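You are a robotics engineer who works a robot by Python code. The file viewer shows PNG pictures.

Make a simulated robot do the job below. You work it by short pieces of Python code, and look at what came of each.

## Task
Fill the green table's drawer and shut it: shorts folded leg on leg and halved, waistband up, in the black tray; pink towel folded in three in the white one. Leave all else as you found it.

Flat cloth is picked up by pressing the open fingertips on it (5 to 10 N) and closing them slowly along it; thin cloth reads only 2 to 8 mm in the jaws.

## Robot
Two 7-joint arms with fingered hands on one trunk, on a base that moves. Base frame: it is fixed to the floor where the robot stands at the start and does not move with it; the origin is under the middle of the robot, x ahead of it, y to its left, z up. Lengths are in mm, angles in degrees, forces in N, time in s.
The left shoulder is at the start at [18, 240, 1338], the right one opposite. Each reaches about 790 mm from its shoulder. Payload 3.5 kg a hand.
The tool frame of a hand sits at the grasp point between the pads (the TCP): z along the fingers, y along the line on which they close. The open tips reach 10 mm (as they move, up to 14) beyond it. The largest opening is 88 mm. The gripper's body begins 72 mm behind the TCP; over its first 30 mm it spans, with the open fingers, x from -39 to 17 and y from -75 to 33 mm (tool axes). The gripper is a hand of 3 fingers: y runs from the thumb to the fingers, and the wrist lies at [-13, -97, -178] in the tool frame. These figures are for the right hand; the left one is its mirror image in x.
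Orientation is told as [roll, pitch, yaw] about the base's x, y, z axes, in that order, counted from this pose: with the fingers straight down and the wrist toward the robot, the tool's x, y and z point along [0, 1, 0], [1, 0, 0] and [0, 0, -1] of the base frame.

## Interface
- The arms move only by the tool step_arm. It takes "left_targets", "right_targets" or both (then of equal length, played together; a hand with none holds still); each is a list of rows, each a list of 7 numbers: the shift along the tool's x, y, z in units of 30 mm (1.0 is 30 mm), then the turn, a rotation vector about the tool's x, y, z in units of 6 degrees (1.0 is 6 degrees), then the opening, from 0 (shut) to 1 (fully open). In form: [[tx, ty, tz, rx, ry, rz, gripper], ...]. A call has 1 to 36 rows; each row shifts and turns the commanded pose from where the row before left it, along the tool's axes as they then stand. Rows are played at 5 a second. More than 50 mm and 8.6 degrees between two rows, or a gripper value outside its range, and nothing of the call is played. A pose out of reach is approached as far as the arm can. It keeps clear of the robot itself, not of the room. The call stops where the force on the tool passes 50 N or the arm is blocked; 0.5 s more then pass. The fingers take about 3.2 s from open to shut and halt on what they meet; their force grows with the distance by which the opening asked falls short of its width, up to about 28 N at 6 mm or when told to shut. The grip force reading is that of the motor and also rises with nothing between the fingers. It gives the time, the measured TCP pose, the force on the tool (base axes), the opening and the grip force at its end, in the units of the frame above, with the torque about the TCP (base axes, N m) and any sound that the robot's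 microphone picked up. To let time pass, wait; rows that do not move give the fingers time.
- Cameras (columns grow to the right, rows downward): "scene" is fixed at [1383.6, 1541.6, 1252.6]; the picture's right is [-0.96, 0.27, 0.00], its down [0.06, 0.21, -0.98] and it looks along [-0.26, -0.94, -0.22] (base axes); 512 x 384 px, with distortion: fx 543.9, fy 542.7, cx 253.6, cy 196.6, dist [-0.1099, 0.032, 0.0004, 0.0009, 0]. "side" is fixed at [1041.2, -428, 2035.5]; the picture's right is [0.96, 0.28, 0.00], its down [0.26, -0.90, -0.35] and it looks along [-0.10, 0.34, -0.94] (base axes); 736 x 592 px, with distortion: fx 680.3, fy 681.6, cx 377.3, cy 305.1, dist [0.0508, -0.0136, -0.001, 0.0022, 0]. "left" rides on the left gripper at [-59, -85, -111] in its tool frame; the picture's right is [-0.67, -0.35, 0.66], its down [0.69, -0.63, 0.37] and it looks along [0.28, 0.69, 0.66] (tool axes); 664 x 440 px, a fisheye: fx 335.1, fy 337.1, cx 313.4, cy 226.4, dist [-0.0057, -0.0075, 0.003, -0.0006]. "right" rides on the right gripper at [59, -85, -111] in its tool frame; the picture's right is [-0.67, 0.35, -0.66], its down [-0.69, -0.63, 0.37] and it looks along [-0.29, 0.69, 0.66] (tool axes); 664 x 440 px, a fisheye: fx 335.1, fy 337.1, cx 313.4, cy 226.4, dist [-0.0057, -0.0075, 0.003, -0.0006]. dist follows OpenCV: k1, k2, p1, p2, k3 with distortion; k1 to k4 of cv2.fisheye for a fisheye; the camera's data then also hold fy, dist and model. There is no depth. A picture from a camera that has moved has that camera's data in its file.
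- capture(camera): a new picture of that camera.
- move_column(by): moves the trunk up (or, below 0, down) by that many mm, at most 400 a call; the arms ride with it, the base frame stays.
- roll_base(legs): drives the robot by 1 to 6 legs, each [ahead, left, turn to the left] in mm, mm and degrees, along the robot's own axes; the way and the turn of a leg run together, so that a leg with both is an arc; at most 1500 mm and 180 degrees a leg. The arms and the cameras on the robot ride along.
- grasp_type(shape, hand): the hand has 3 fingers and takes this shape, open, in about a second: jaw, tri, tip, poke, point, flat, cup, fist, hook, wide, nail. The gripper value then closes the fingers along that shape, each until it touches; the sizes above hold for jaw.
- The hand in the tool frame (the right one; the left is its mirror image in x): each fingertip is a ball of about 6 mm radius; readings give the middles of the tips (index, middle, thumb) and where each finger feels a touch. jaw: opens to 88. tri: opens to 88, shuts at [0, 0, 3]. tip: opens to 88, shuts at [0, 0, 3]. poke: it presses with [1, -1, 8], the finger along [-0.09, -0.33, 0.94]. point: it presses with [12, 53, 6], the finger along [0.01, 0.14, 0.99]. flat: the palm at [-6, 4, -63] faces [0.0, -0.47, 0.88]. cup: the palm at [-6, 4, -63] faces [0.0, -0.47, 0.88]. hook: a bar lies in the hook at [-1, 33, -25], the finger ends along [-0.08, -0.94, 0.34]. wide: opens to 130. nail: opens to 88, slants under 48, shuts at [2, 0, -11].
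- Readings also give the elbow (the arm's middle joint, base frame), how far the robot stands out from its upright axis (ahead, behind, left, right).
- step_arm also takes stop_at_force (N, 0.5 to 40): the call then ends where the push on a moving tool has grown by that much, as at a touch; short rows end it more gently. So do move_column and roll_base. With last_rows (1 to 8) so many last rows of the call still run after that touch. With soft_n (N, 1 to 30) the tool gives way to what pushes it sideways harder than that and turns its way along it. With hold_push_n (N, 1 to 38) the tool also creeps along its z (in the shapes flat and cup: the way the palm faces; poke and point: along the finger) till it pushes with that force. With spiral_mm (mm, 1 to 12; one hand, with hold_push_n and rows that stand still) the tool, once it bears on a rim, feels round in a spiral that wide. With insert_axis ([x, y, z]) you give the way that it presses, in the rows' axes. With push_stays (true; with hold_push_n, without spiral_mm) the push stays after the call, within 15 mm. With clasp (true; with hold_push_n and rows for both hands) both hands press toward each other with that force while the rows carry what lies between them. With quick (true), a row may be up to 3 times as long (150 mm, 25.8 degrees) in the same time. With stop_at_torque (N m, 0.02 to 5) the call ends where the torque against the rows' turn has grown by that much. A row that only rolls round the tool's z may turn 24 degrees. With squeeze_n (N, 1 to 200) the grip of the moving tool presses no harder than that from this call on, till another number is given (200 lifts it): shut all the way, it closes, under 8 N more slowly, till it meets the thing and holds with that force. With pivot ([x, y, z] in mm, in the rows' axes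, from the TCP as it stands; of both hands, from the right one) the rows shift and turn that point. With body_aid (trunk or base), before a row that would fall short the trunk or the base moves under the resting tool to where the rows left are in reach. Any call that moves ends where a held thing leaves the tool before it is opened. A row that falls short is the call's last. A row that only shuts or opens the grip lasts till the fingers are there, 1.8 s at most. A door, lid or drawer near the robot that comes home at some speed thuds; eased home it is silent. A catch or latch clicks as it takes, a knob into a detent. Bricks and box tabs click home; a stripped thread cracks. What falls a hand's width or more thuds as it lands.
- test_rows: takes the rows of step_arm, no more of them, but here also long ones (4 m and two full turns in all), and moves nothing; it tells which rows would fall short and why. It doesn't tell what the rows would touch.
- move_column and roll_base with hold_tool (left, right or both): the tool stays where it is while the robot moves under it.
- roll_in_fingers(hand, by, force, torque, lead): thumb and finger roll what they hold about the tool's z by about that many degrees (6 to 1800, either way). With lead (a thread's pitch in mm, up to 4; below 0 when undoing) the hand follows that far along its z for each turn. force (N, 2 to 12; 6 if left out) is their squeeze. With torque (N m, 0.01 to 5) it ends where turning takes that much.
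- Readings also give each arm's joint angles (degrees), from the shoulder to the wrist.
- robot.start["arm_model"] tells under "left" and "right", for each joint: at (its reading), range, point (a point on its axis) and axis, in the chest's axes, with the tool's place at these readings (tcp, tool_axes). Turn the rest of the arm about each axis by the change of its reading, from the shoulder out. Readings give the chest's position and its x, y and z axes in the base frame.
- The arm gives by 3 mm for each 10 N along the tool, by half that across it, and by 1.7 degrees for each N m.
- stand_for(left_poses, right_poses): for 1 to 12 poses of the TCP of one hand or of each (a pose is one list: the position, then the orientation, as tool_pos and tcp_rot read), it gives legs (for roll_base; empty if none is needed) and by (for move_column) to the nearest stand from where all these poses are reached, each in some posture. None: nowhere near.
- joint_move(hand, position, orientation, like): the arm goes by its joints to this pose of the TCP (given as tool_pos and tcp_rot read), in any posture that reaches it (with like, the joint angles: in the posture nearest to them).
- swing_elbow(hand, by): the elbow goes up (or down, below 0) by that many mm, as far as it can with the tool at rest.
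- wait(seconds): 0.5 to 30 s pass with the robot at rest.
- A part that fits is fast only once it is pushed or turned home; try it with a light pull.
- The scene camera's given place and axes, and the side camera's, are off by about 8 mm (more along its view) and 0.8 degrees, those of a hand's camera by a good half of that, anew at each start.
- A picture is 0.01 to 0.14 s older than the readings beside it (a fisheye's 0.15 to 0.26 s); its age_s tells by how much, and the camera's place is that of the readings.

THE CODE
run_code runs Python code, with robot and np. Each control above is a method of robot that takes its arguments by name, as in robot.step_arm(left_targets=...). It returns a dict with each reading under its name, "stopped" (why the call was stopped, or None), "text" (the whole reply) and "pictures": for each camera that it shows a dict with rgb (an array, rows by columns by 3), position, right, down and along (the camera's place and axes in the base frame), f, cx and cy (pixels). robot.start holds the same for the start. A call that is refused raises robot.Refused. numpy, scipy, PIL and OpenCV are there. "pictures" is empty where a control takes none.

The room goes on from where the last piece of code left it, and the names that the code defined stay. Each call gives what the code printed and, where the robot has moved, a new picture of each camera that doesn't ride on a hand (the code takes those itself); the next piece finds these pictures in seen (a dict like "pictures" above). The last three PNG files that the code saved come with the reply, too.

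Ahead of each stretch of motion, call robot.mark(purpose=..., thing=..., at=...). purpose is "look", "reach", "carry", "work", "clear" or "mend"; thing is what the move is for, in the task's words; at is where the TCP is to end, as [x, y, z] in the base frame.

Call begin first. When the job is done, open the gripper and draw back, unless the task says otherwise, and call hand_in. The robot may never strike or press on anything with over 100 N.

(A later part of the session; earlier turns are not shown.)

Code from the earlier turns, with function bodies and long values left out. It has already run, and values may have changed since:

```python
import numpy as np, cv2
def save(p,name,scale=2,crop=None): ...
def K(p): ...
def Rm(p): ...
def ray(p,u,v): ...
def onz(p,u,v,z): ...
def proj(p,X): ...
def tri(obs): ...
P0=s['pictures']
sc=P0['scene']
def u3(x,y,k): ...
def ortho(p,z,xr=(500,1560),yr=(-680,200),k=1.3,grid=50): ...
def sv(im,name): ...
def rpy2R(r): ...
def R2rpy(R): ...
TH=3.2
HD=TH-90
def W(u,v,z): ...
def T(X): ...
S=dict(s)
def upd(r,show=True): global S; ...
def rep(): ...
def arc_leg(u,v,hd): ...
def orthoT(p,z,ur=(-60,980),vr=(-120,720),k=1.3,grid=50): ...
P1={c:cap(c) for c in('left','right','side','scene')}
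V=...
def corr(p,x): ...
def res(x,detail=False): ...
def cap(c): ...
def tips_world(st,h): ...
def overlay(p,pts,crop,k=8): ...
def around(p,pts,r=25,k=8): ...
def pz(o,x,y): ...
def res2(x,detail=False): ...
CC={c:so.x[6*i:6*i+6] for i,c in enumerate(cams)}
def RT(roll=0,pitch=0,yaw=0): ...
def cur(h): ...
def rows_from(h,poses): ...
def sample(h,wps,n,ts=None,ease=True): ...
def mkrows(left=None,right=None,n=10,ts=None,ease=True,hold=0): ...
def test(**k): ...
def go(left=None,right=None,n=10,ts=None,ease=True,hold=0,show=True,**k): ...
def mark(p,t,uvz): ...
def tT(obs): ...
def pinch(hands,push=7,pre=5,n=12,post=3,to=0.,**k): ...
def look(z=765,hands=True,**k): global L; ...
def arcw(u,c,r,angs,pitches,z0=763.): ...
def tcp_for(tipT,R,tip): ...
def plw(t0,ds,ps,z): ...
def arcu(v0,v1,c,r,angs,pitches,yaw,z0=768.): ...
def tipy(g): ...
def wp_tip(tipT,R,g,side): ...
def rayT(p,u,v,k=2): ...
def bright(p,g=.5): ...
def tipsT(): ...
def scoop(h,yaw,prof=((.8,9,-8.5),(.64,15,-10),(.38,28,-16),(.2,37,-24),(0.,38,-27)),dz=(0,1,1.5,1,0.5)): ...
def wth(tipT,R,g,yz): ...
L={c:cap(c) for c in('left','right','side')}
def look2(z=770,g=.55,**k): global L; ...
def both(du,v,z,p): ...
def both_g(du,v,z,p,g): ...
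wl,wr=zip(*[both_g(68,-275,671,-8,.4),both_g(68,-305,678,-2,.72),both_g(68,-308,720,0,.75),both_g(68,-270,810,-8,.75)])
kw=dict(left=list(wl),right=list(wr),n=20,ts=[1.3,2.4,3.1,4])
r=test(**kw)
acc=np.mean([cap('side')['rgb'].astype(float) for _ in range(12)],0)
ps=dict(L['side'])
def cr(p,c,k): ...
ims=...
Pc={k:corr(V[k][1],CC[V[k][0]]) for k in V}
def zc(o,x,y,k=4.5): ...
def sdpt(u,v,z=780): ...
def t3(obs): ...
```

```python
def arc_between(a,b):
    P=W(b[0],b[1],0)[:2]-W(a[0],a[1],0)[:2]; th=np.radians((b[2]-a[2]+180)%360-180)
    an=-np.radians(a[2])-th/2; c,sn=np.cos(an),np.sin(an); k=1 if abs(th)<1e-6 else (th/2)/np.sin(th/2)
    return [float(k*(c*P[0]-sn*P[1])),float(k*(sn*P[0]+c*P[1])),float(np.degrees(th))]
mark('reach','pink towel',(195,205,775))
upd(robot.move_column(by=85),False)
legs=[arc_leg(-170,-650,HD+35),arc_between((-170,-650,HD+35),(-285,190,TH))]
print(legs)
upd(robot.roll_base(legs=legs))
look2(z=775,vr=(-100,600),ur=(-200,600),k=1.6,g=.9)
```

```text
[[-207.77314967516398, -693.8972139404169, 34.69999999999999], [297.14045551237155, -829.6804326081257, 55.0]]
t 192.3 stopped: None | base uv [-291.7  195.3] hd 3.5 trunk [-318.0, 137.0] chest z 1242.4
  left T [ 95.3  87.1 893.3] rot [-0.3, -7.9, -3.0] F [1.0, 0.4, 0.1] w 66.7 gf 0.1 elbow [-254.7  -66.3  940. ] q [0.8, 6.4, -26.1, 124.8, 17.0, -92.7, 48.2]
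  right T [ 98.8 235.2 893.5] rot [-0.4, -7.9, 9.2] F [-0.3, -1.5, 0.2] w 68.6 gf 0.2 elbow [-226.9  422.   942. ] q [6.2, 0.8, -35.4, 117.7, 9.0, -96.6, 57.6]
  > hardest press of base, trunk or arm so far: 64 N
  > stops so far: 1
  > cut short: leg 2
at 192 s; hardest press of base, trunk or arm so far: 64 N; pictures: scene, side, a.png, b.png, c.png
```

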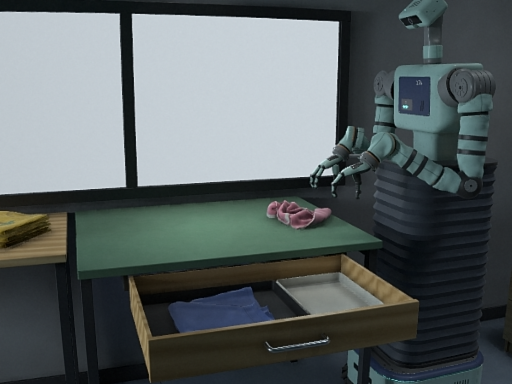

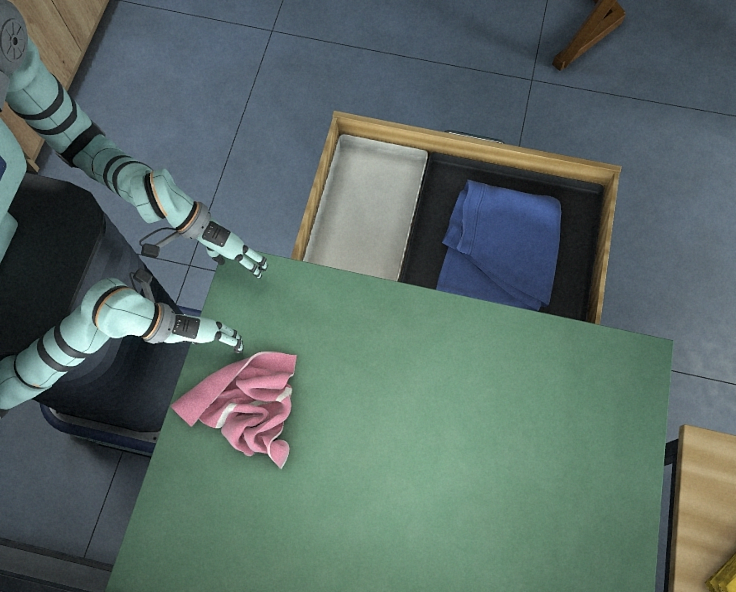

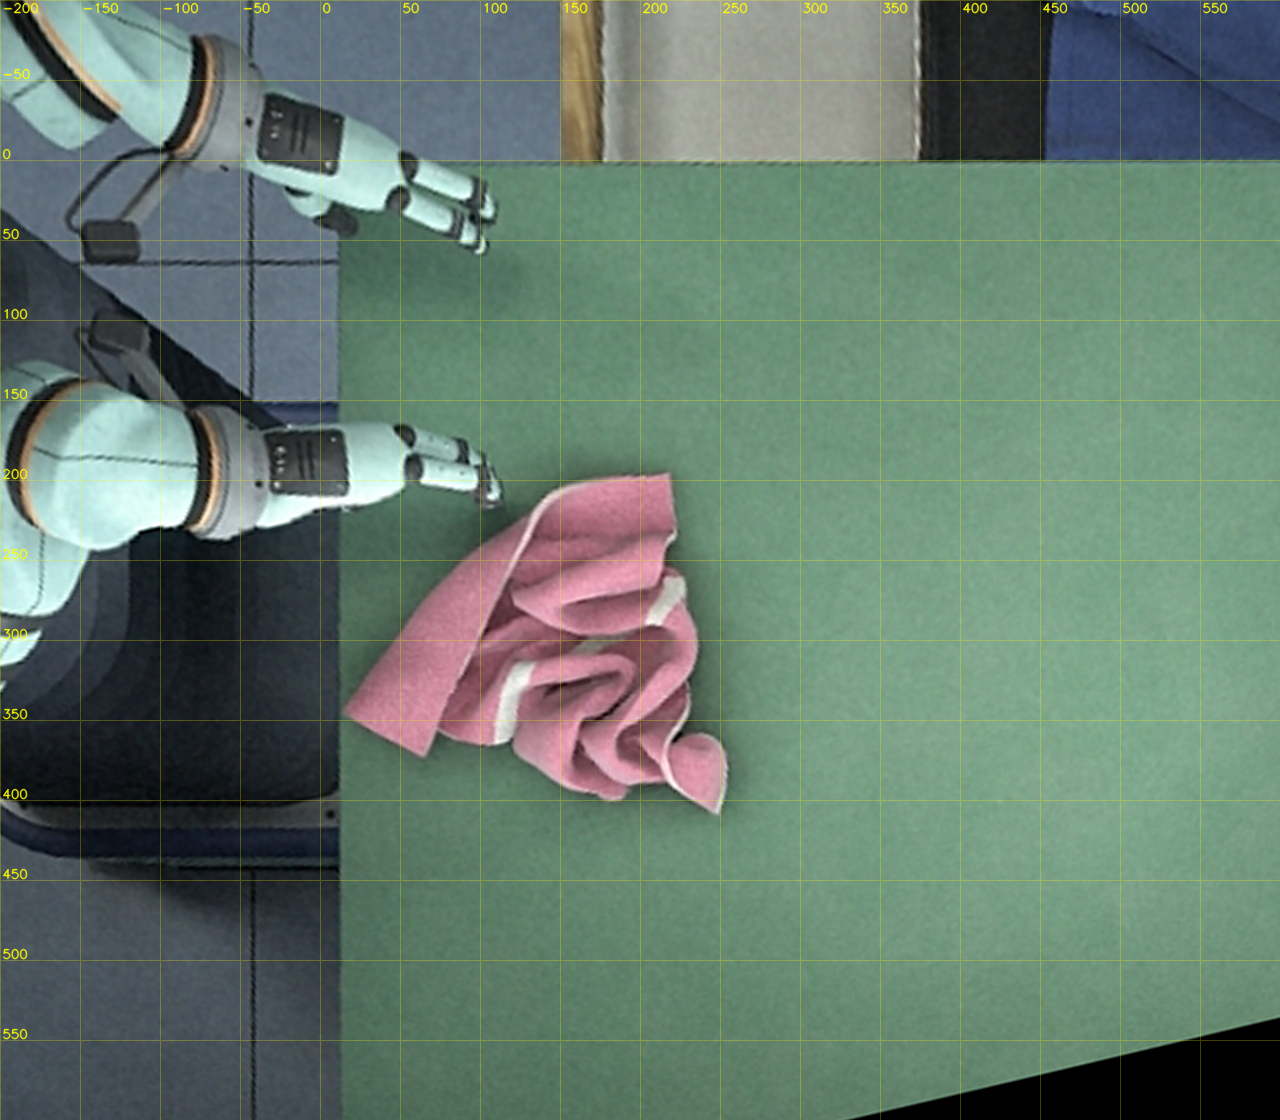

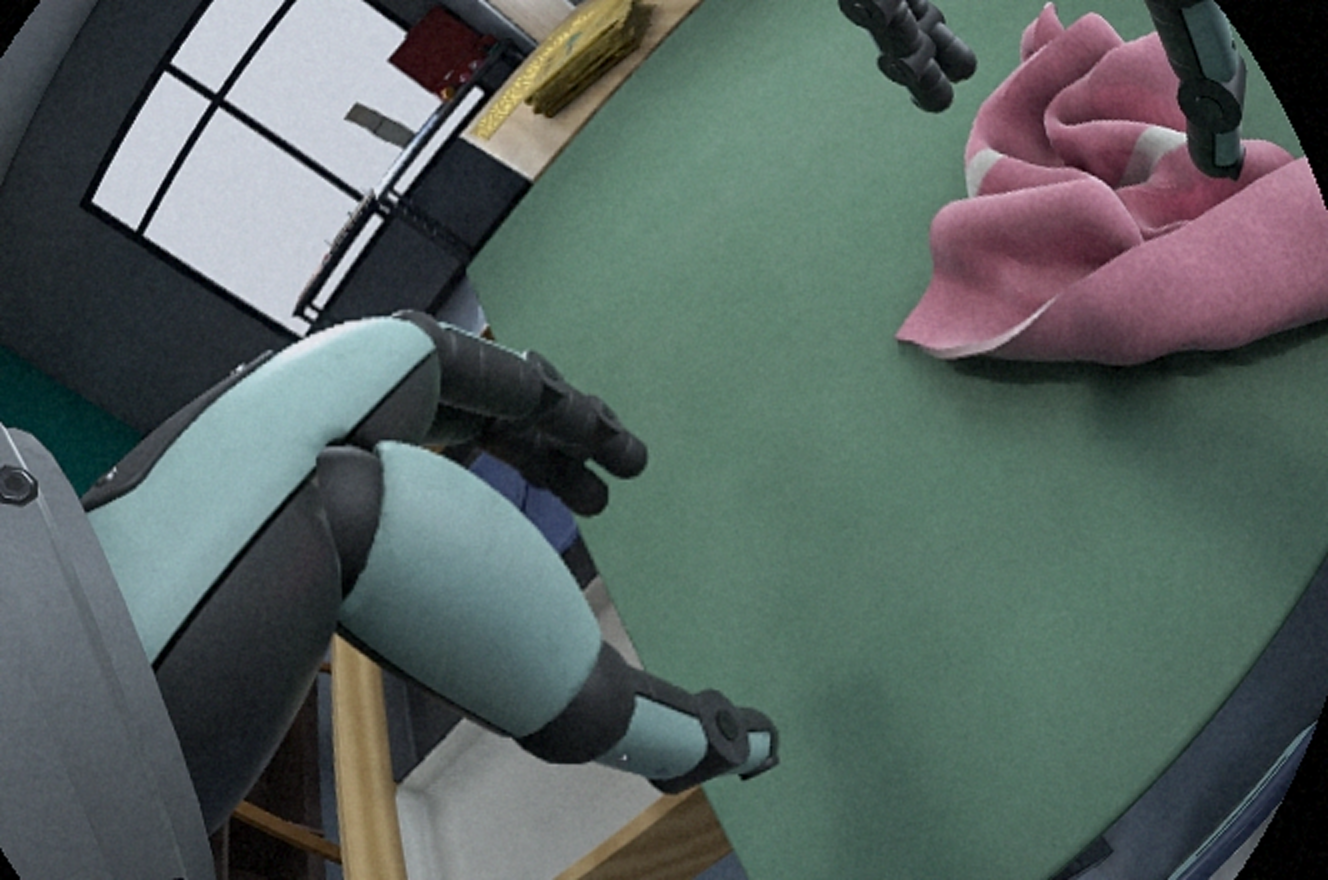

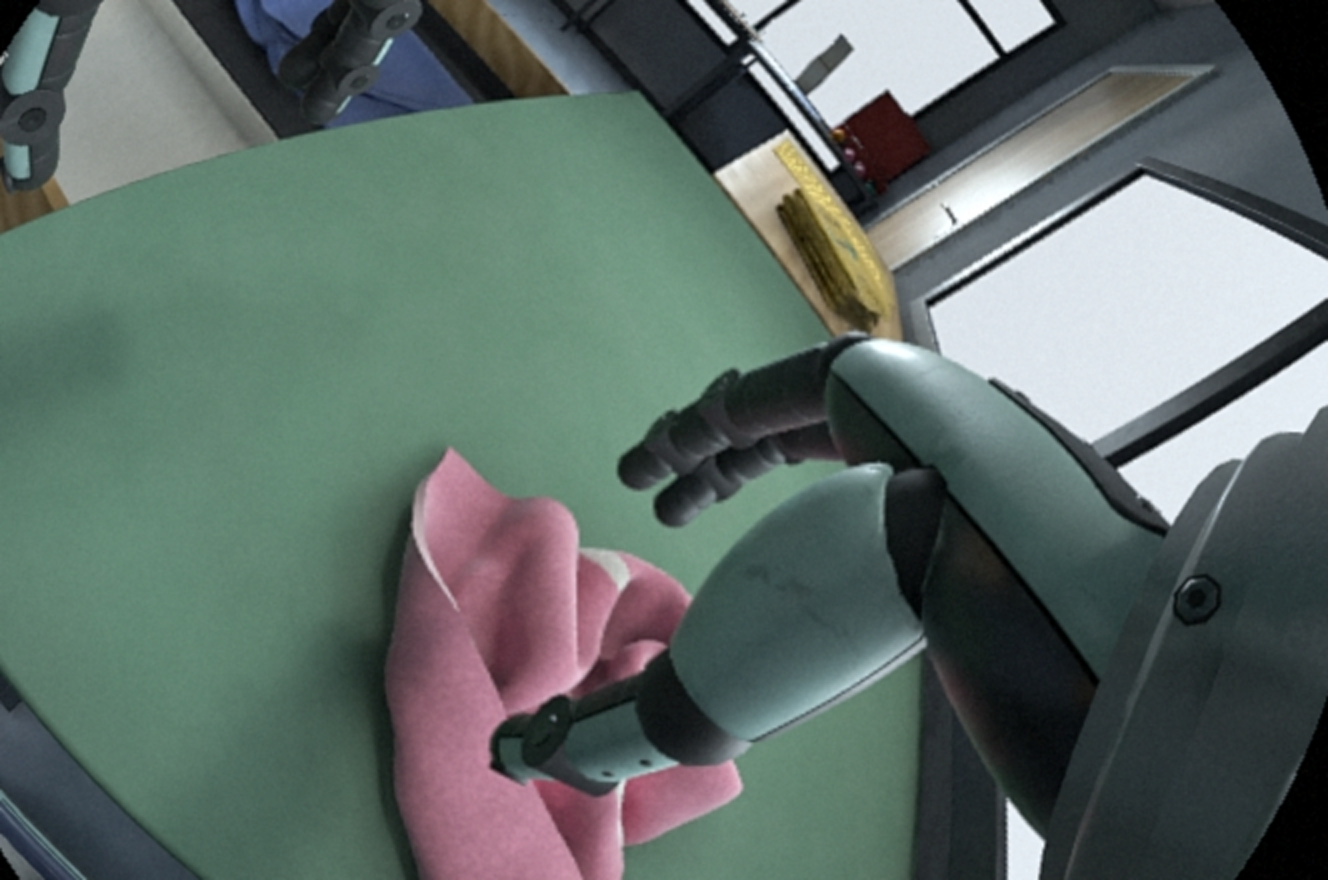

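```python
def RU(roll=0,pitch=0,yaw=0): return rpy2R([roll,pitch,TH+yaw])
outD=np.array([.91,.41,0]); PD=np.array([58,349,787.])
kw=dict(left=[((165,140,870),RU(0,-6,-50),.55),((196,201,815),RU(0,-5,-90),.42)],
        right=[((88,315,880),RU(0,16,-10),.58),(PD+13*outD+[0,0,42],RU(0,35,-24),.45)],n=16,ts=[1.1,2])
r=test(**kw)
if 'every row' in r['text']:
    go(**kw); tipsT(); print(S['left_fingertips'],S['right_fingertips'])
    look2(z=775,vr=(100,480),ur=(-100,350),k=2.8,g=.9)
```

```text
every row is in reach
left fingertips at the last pose, as now bent (base frame): [[773.0, -163.0, 815.0], [787.0, -162.0, 816.0], [773.0, -85.0, 809.0]]
right fingertips at the last pose, as now bent (base frame): [[687.0, -291.0, 804.0], [681.0, -304.0, 804.0], [625.0, -273.0, 850.0]]
t 196.5 stopped: None | base uv [-291.7  195.3] hd 3.5 trunk [-318.0, 137.0] chest z 1242.1
  left T [196.7 200.1 815.6] rot [0.1, -4.9, -86.7] F [-0.1, 2.2, 0.4] w 37.2 gf 0.1 elbow [ -36.9  -56.1 1036. ] q [45.3, 11.6, -36.6, 56.3, 93.5, -75.1, -45.8]
  right T [ 69.8 354.2 828.8] rot [-0.1, 35.1, -20.7] F [2.2, -0.6, 0.0] w 40.5 gf 0.1 elbow [-182.2  446.5  950. ] q [13.4, 4.0, -10.1, 103.4, 61.7, -143.8, 96.0]
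  > left joints allow a turn about the tool's z of: [30.0, -100.0]
  > right joints allow a turn about the tool's z of: [20.0, -150.0]
  > hardest press of base, trunk or arm so far: 64 N
  > stops so far: 1
left [array([191.5, 224.3, 814.1]), array([206. , 225.2, 814.1]), array([197. , 174.7, 811.5])]
right [array([ 89.9, 357.6, 811.6]), array([ 84. , 370.1, 811.9]), array([ 47.8, 344.1, 842.8])]
[[-5.3, 24.0, 3.6], [9.2, 24.9, 3.7], [0.3, -25.6, 1.9]] [[5.0, 26.0, 2.7], [-8.8, 25.6, 2.7], [0.3, -27.9, 2.5]]
at 197 s; hardest press of base, trunk or arm so far: 64 N; pictures: scene, side, a.png, b.png, c.png
```

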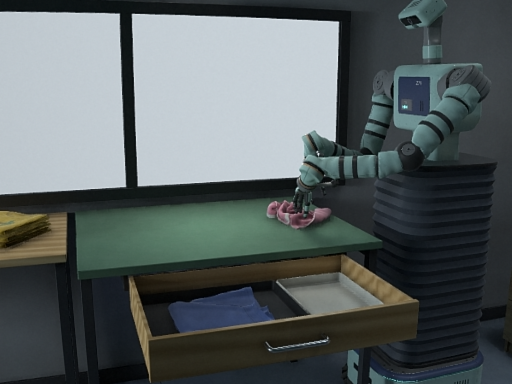

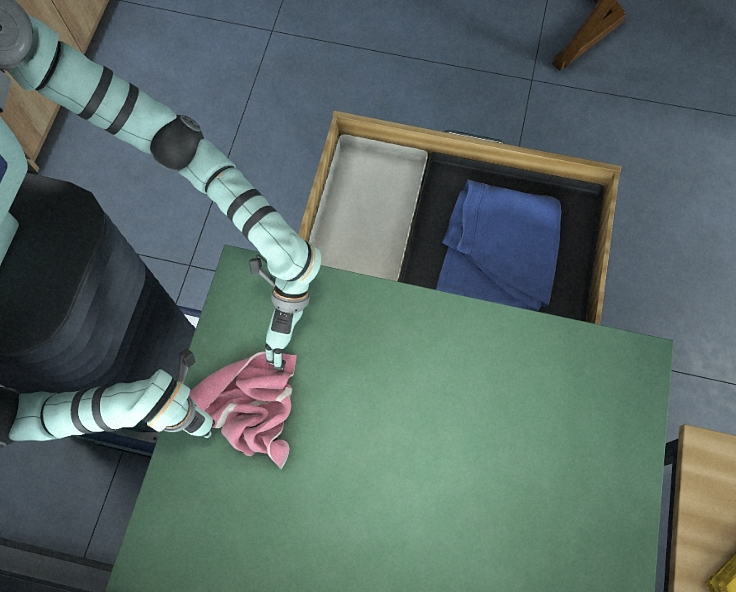

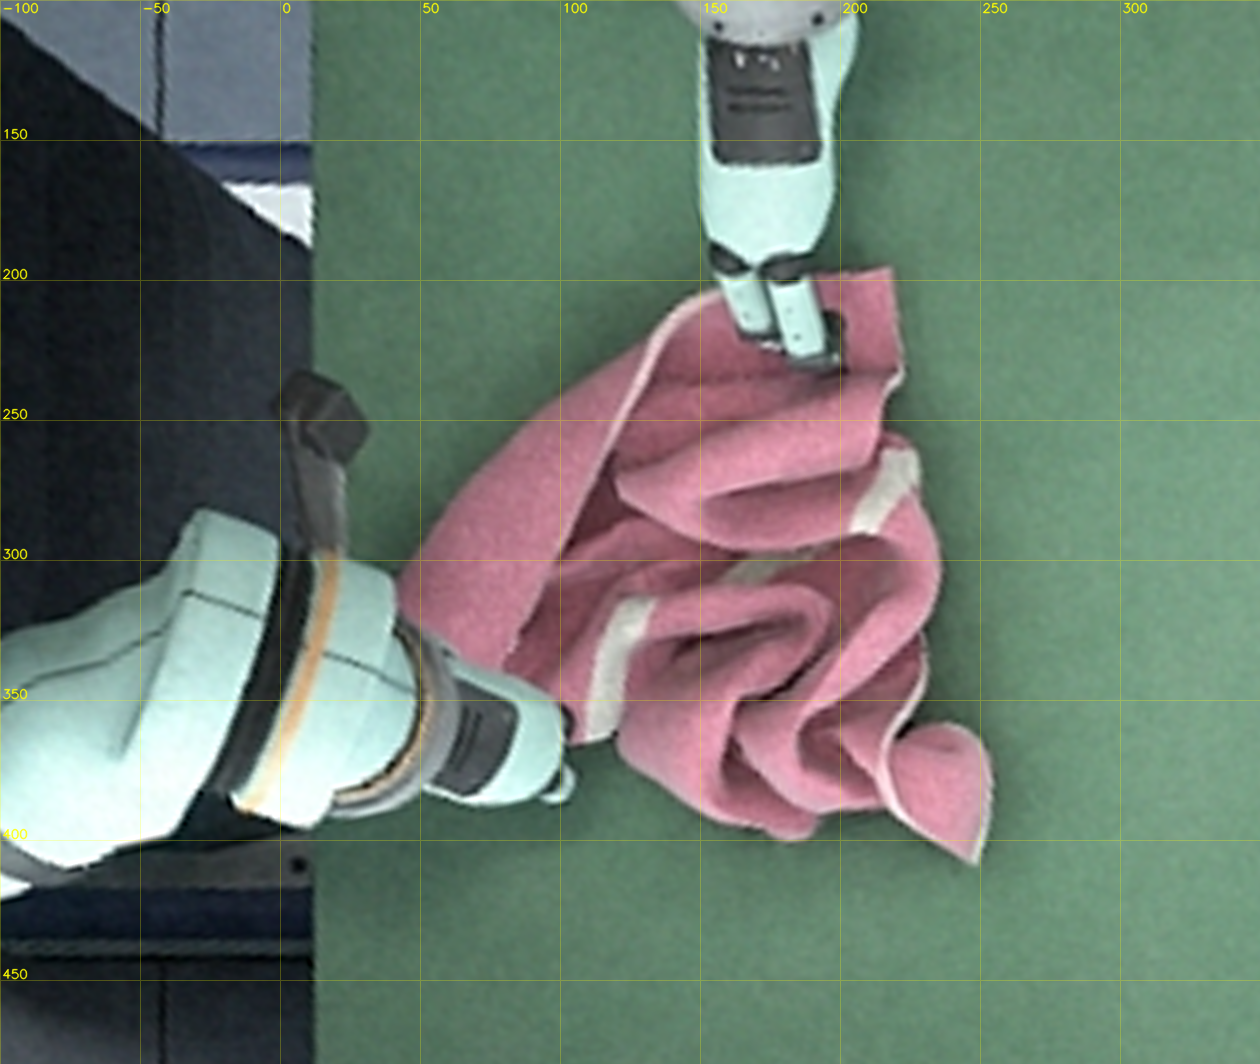

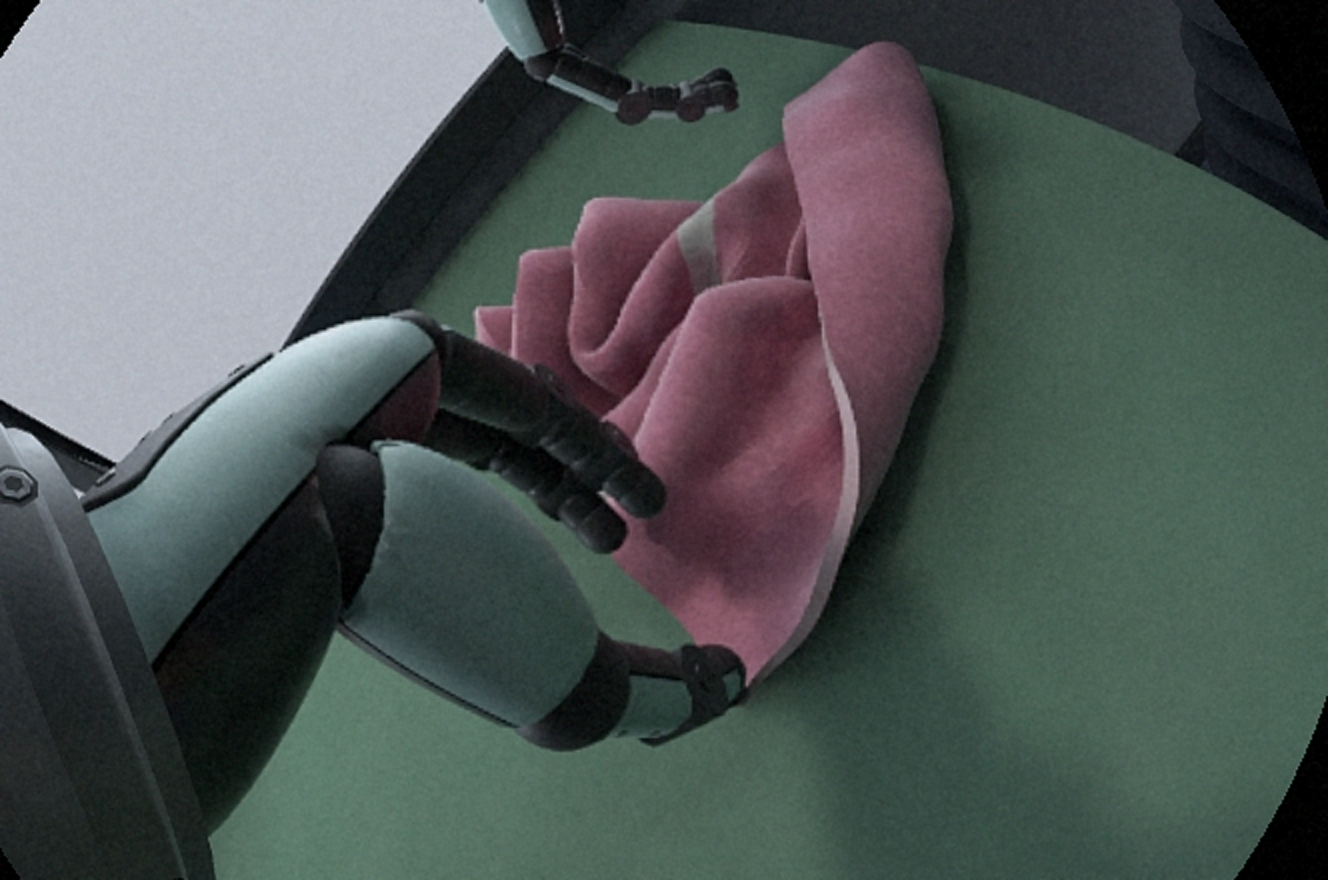

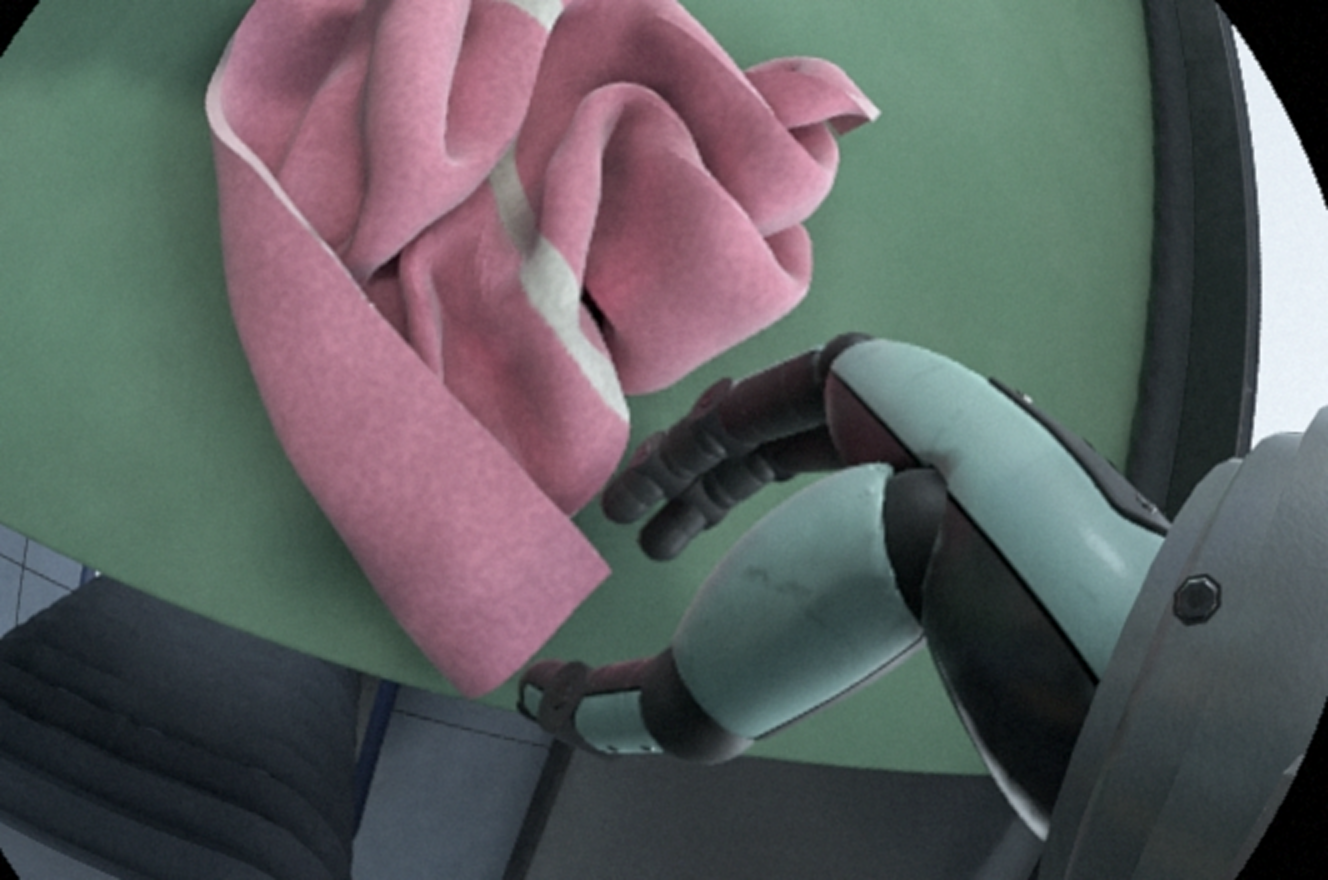

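```python
look2(775,ur=(-30,380),vr=(120,520),k=2.4)
rep(); tipsT()
```

```text
t 196.5 stopped: None | base uv [-291.7  195.3] hd 3.5 trunk [-318.0, 137.0] chest z 1242.1
  left T [196.7 200.1 815.6] rot [0.1, -4.9, -86.7] F [-0.1, 2.2, 0.4] w 37.2 gf 0.1 elbow [ -36.9  -56.1 1036. ] q [45.3, 11.6, -36.6, 56.3, 93.5, -75.1, -45.8]
  right T [ 69.8 354.2 828.8] rot [-0.1, 35.1, -20.7] F [2.2, -0.6, 0.0] w 40.5 gf 0.1 elbow [-182.2  446.5  950. ] q [13.4, 4.0, -10.1, 103.4, 61.7, -143.8, 96.0]
  > left joints allow a turn about the tool's z of: [30.0, -100.0]
  > right joints allow a turn about the tool's z of: [20.0, -150.0]
  > hardest press of base, trunk or arm so far: 64 N
  > stops so far: 1
left [array([191.5, 224.3, 814.1]), array([206. , 225.2, 814.1]), array([197. , 174.7, 811.5])]
right [array([ 89.9, 357.6, 811.6]), array([ 84. , 370.1, 811.9]), array([ 47.8, 344.1, 842.8])]
at 197 s; hardest press of base, trunk or arm so far: 64 N; pictures: a.png, b.png, c.png
```

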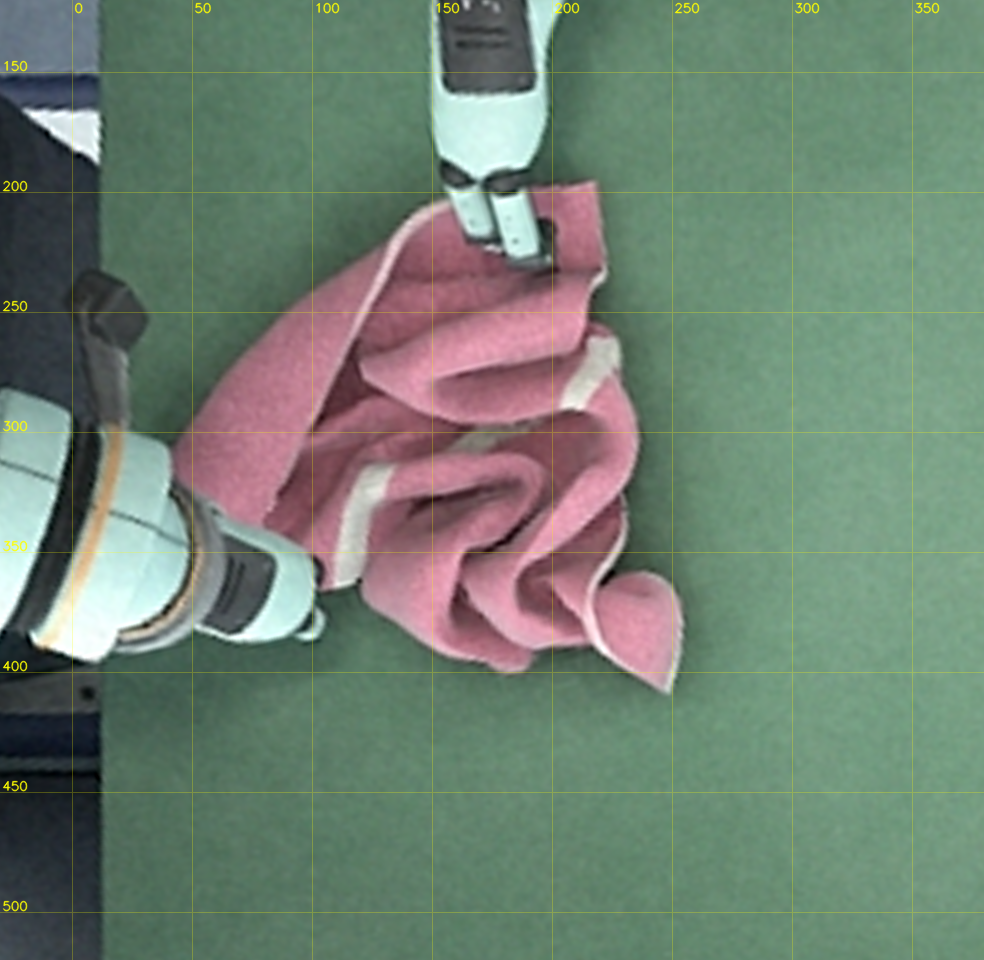

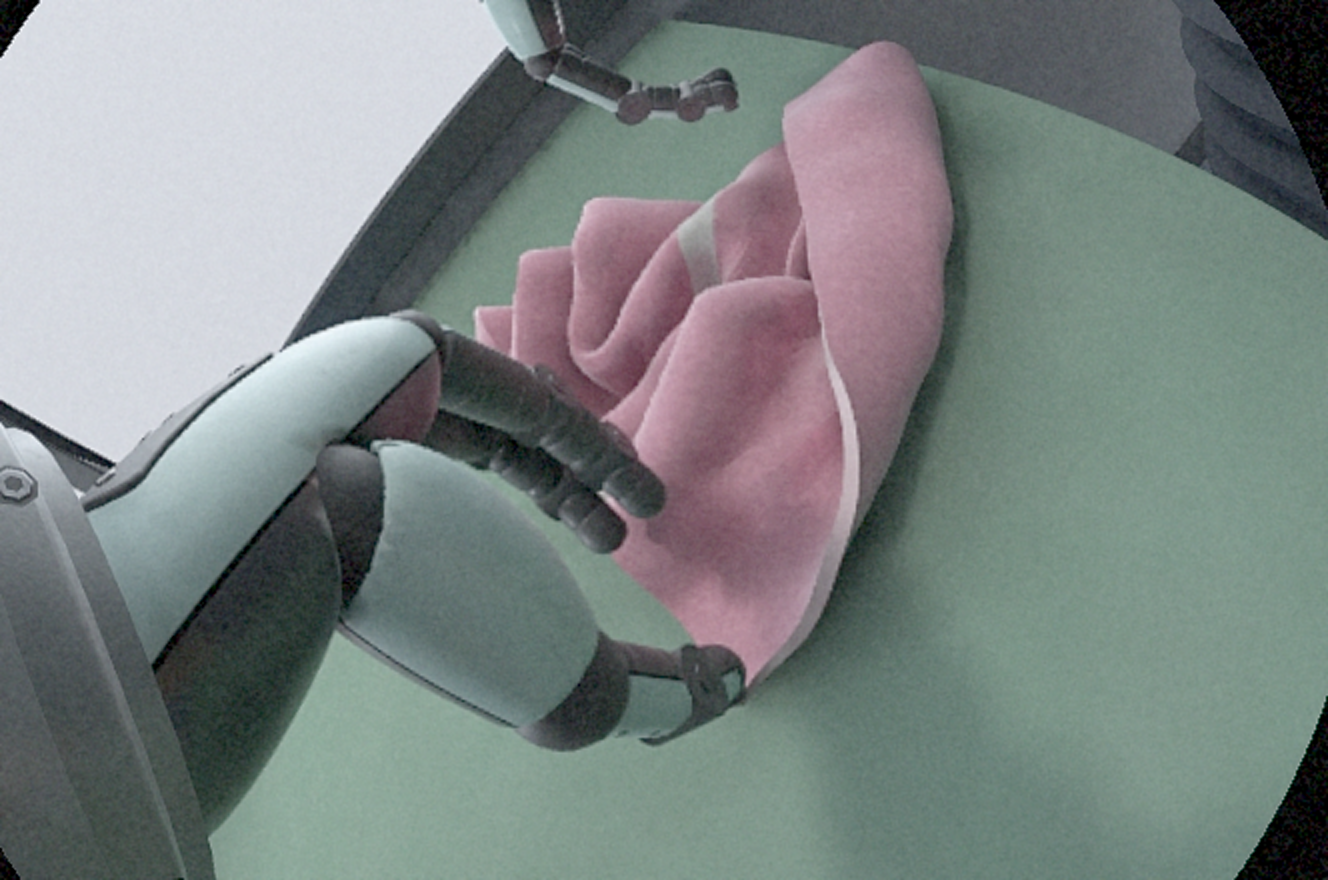

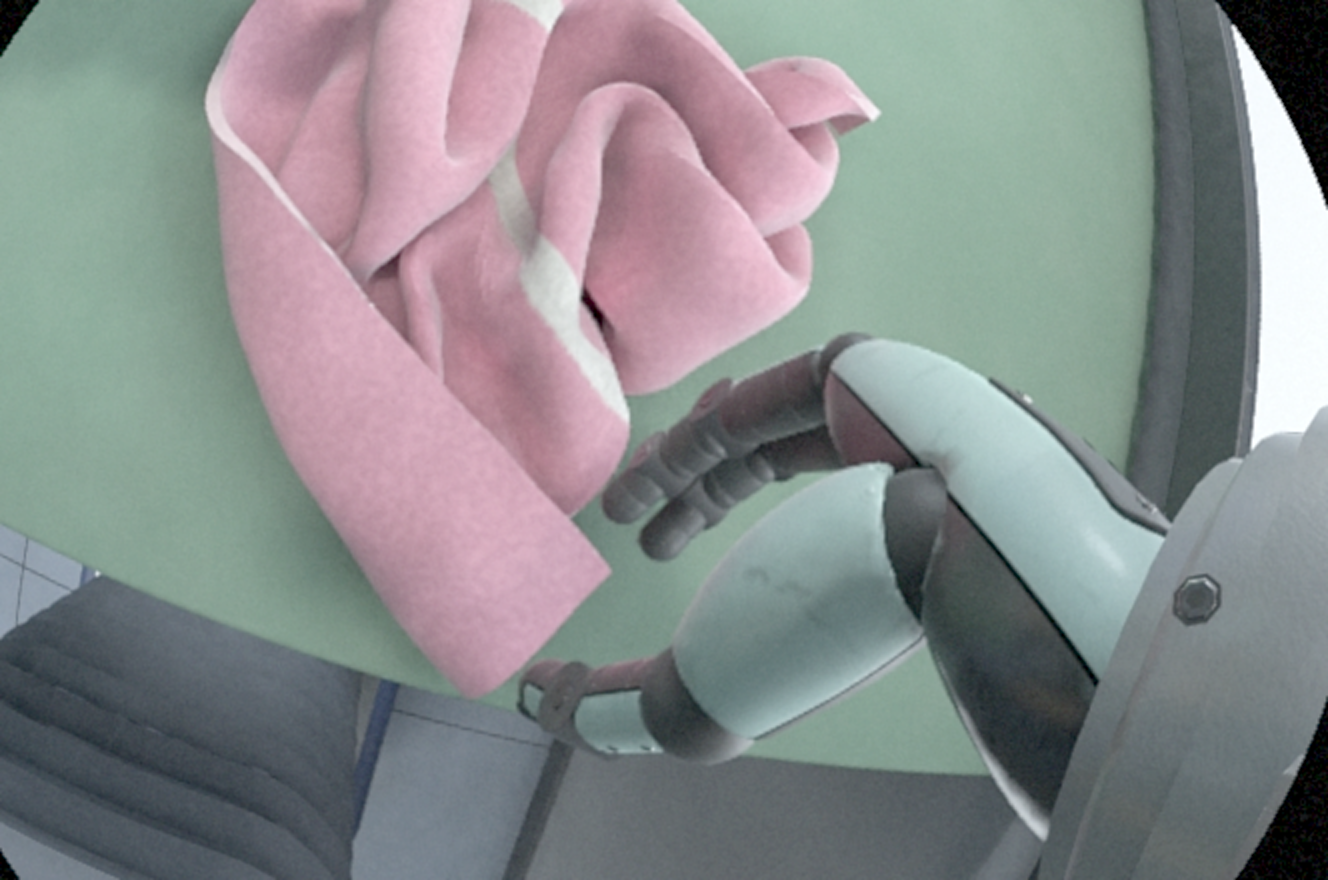

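```python
RD=RU(0,35,-24); RA=RU(0,-5,-90)
def tips_at(uvz,R,g,h):
    sx=1 if h=='right' else -1
    y=tipy(g); P=W(*uvz)
    return [P+R@np.array([5*sx,y,3]),P+R@np.array([-9*sx,y,3]),P+R@np.array([0,-y,3])]
def overlay(p,pts,k=2,g=.55):
    im=cv2.resize(bright(p,g),None,fx=k,fy=k,interpolation=cv2.INTER_CUBIC).copy()
    for X,c in pts:
        q=proj(p,np.array([X]))[0]; cv2.circle(im,(int((q[0]+.5)*k),int((q[1]+.5)*k)),5,c,2)
    return im
PD=np.array(PD,float); outD=np.array(outD,float)
pts=[]
for X in tips_at(PD+12*outD,RD,.45,'right'): pts.append((X,(255,255,0))); print(T(X))
for X in tips_at(PD,RD,0,'right'): pts.append((X,(0,0,255))); print(T(X))
for X in tips_at((196,203,771),RA,.42,'left'): pts.append((X,(255,255,0))); print(T(X))
for X in tips_at((196,215,771),RU(0,-14,-90),0,'left'): pts.append((X,(0,0,255))); print(T(X))
sv(overlay(L['left'],pts),'b.png'); sv(overlay(L['right'],pts),'c.png')
im=overlay(L['scene'],pts,k=6,g=1); q=proj(L['scene'],np.array([W(150,300,775)]))[0]*6
sv(im[int(q[1])-250:int(q[1])+250,int(q[0])-450:int(q[0])+450],'a.png')
```

```text
[ 87.2 356.6 770.9]
[ 81.5 369.4 770.9]
[ 49.5 345.3 798.2]
[ 63.3 345.9 780.8]
[ 57.6 358.7 780.8]
[ 51.6 346.1 788.3]
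[191.  225.3 769.9]
[205.  225.3 769.9]
[196.  181.2 766.1]
[191.  222.  769.7]
[205.  222.  769.7]
[196.  209.4 766.5]
at 197 s; hardest press of base, trunk or arm so far: 64 N; pictures: b.png, c.png, a.png
```

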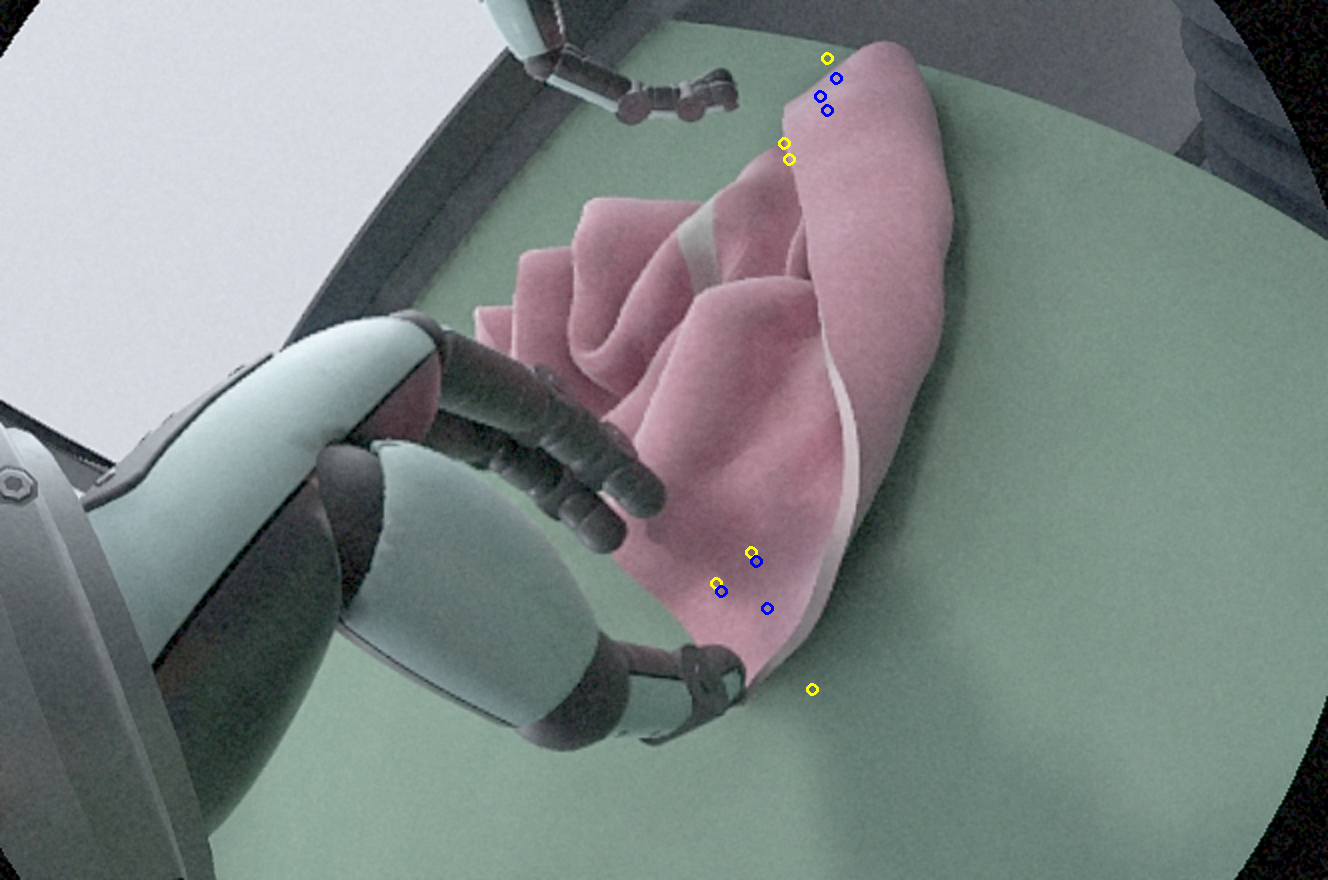

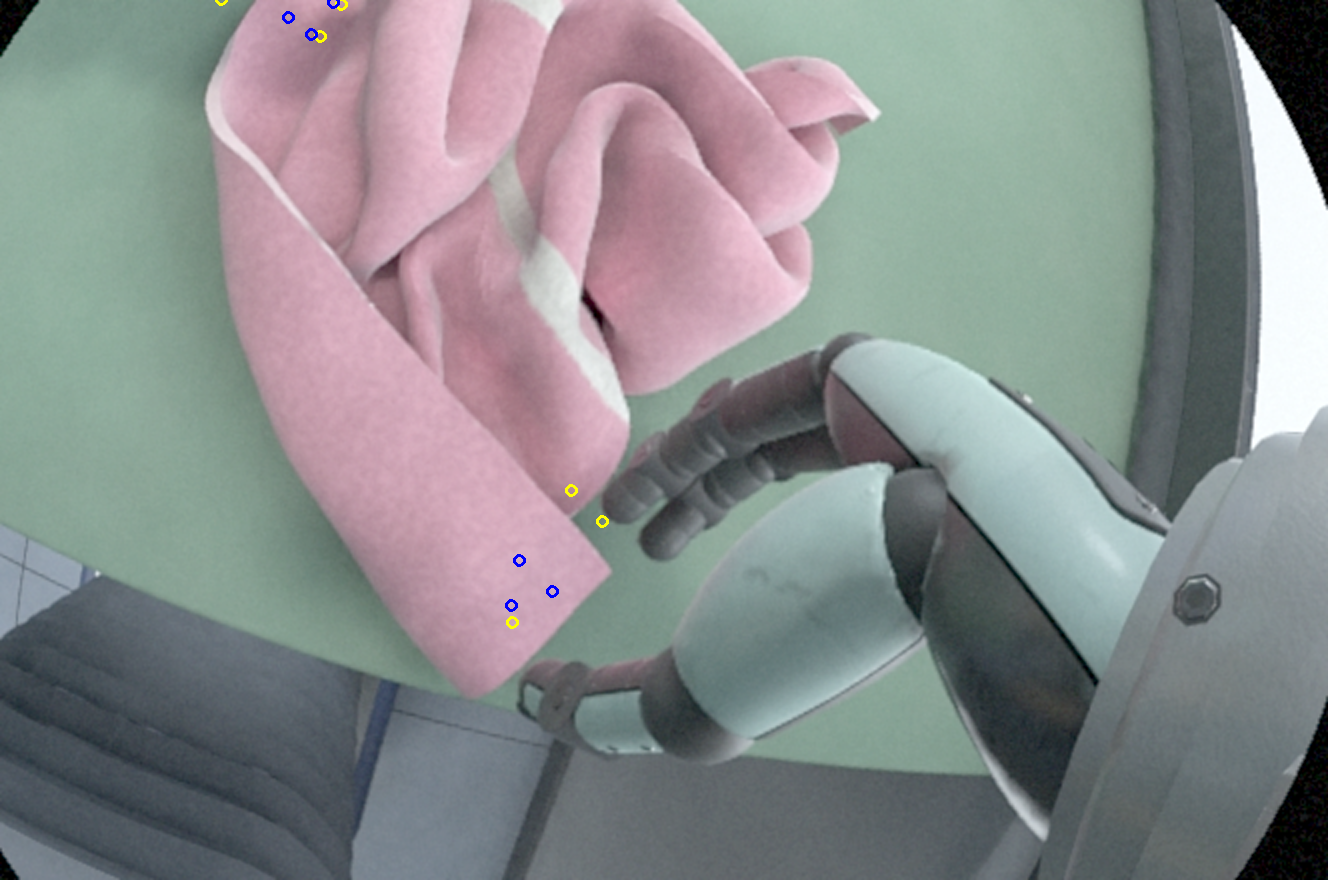

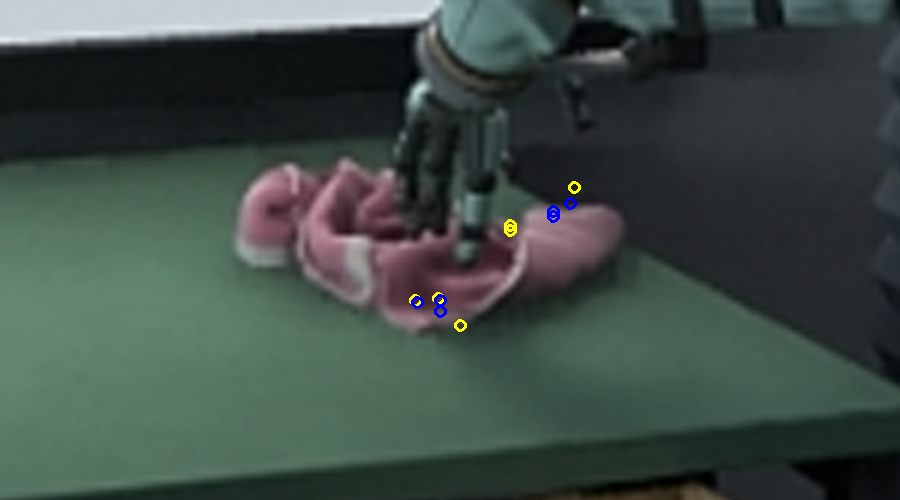

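```python
mark('reach','pink towel',(196,203,772))
kw=dict(left=[((197,203,773),RA,.42)],right=[(PD+12*outD+[0,0,1],RD,.45)],n=6)
r=test(**kw)
if 'every row' in r['text']:
    go(**kw); tipsT()
    look2(775,ur=(-30,380),vr=(120,520),k=2.4)
```

```text
every row is in reach
left fingertips at the last pose, as now bent (base frame): [[772.0, -152.0, 773.0], [786.0, -152.0, 773.0], [774.0, -103.0, 769.0]]
right fingertips at the last pose, as now bent (base frame): [[677.0, -287.0, 771.0], [672.0, -300.0, 771.0], [635.0, -276.0, 802.0]]
t 198.7 stopped: None | base uv [-291.7  195.2] hd 3.5 trunk [-318.0, 137.0] chest z 1242.6
  left T [196.4 203.  773.3] rot [0.1, -4.9, -86.7] F [-1.4, 1.0, 0.1] w 37.2 gf 0.1 elbow [ -37.3  -31.1 1037. ] q [46.2, 6.7, -35.3, 43.1, 93.2, -70.2, -57.5]
  right T [ 69.4 353.2 788.3] rot [-0.1, 34.7, -21.1] F [1.3, -1.2, 0.3] w 40.5 gf 0.0 elbow [-178.6  489.8  957. ] q [13.9, 13.1, -19.8, 97.6, 58.9, -126.1, 94.1]
  > left joints allow a turn about the tool's z of: [10.0, -90.0]
  > right joints allow a turn about the tool's z of: [40.0, -150.0]
  > hardest press of base, trunk or arm so far: 64 N
  > stops so far: 1
left [array([191.1, 227.2, 771.8]), array([205.6, 228.1, 771.8]), array([196.6, 177.6, 769.2])]
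right [array([ 89.5, 356.8, 771.3]), array([ 83.6, 369.3, 771.5]), array([ 47.3, 342.9, 802.1])]
at 199 s; hardest press of base, trunk or arm so far: 64 N; pictures: scene, side, a.png, b.png, c.png
```

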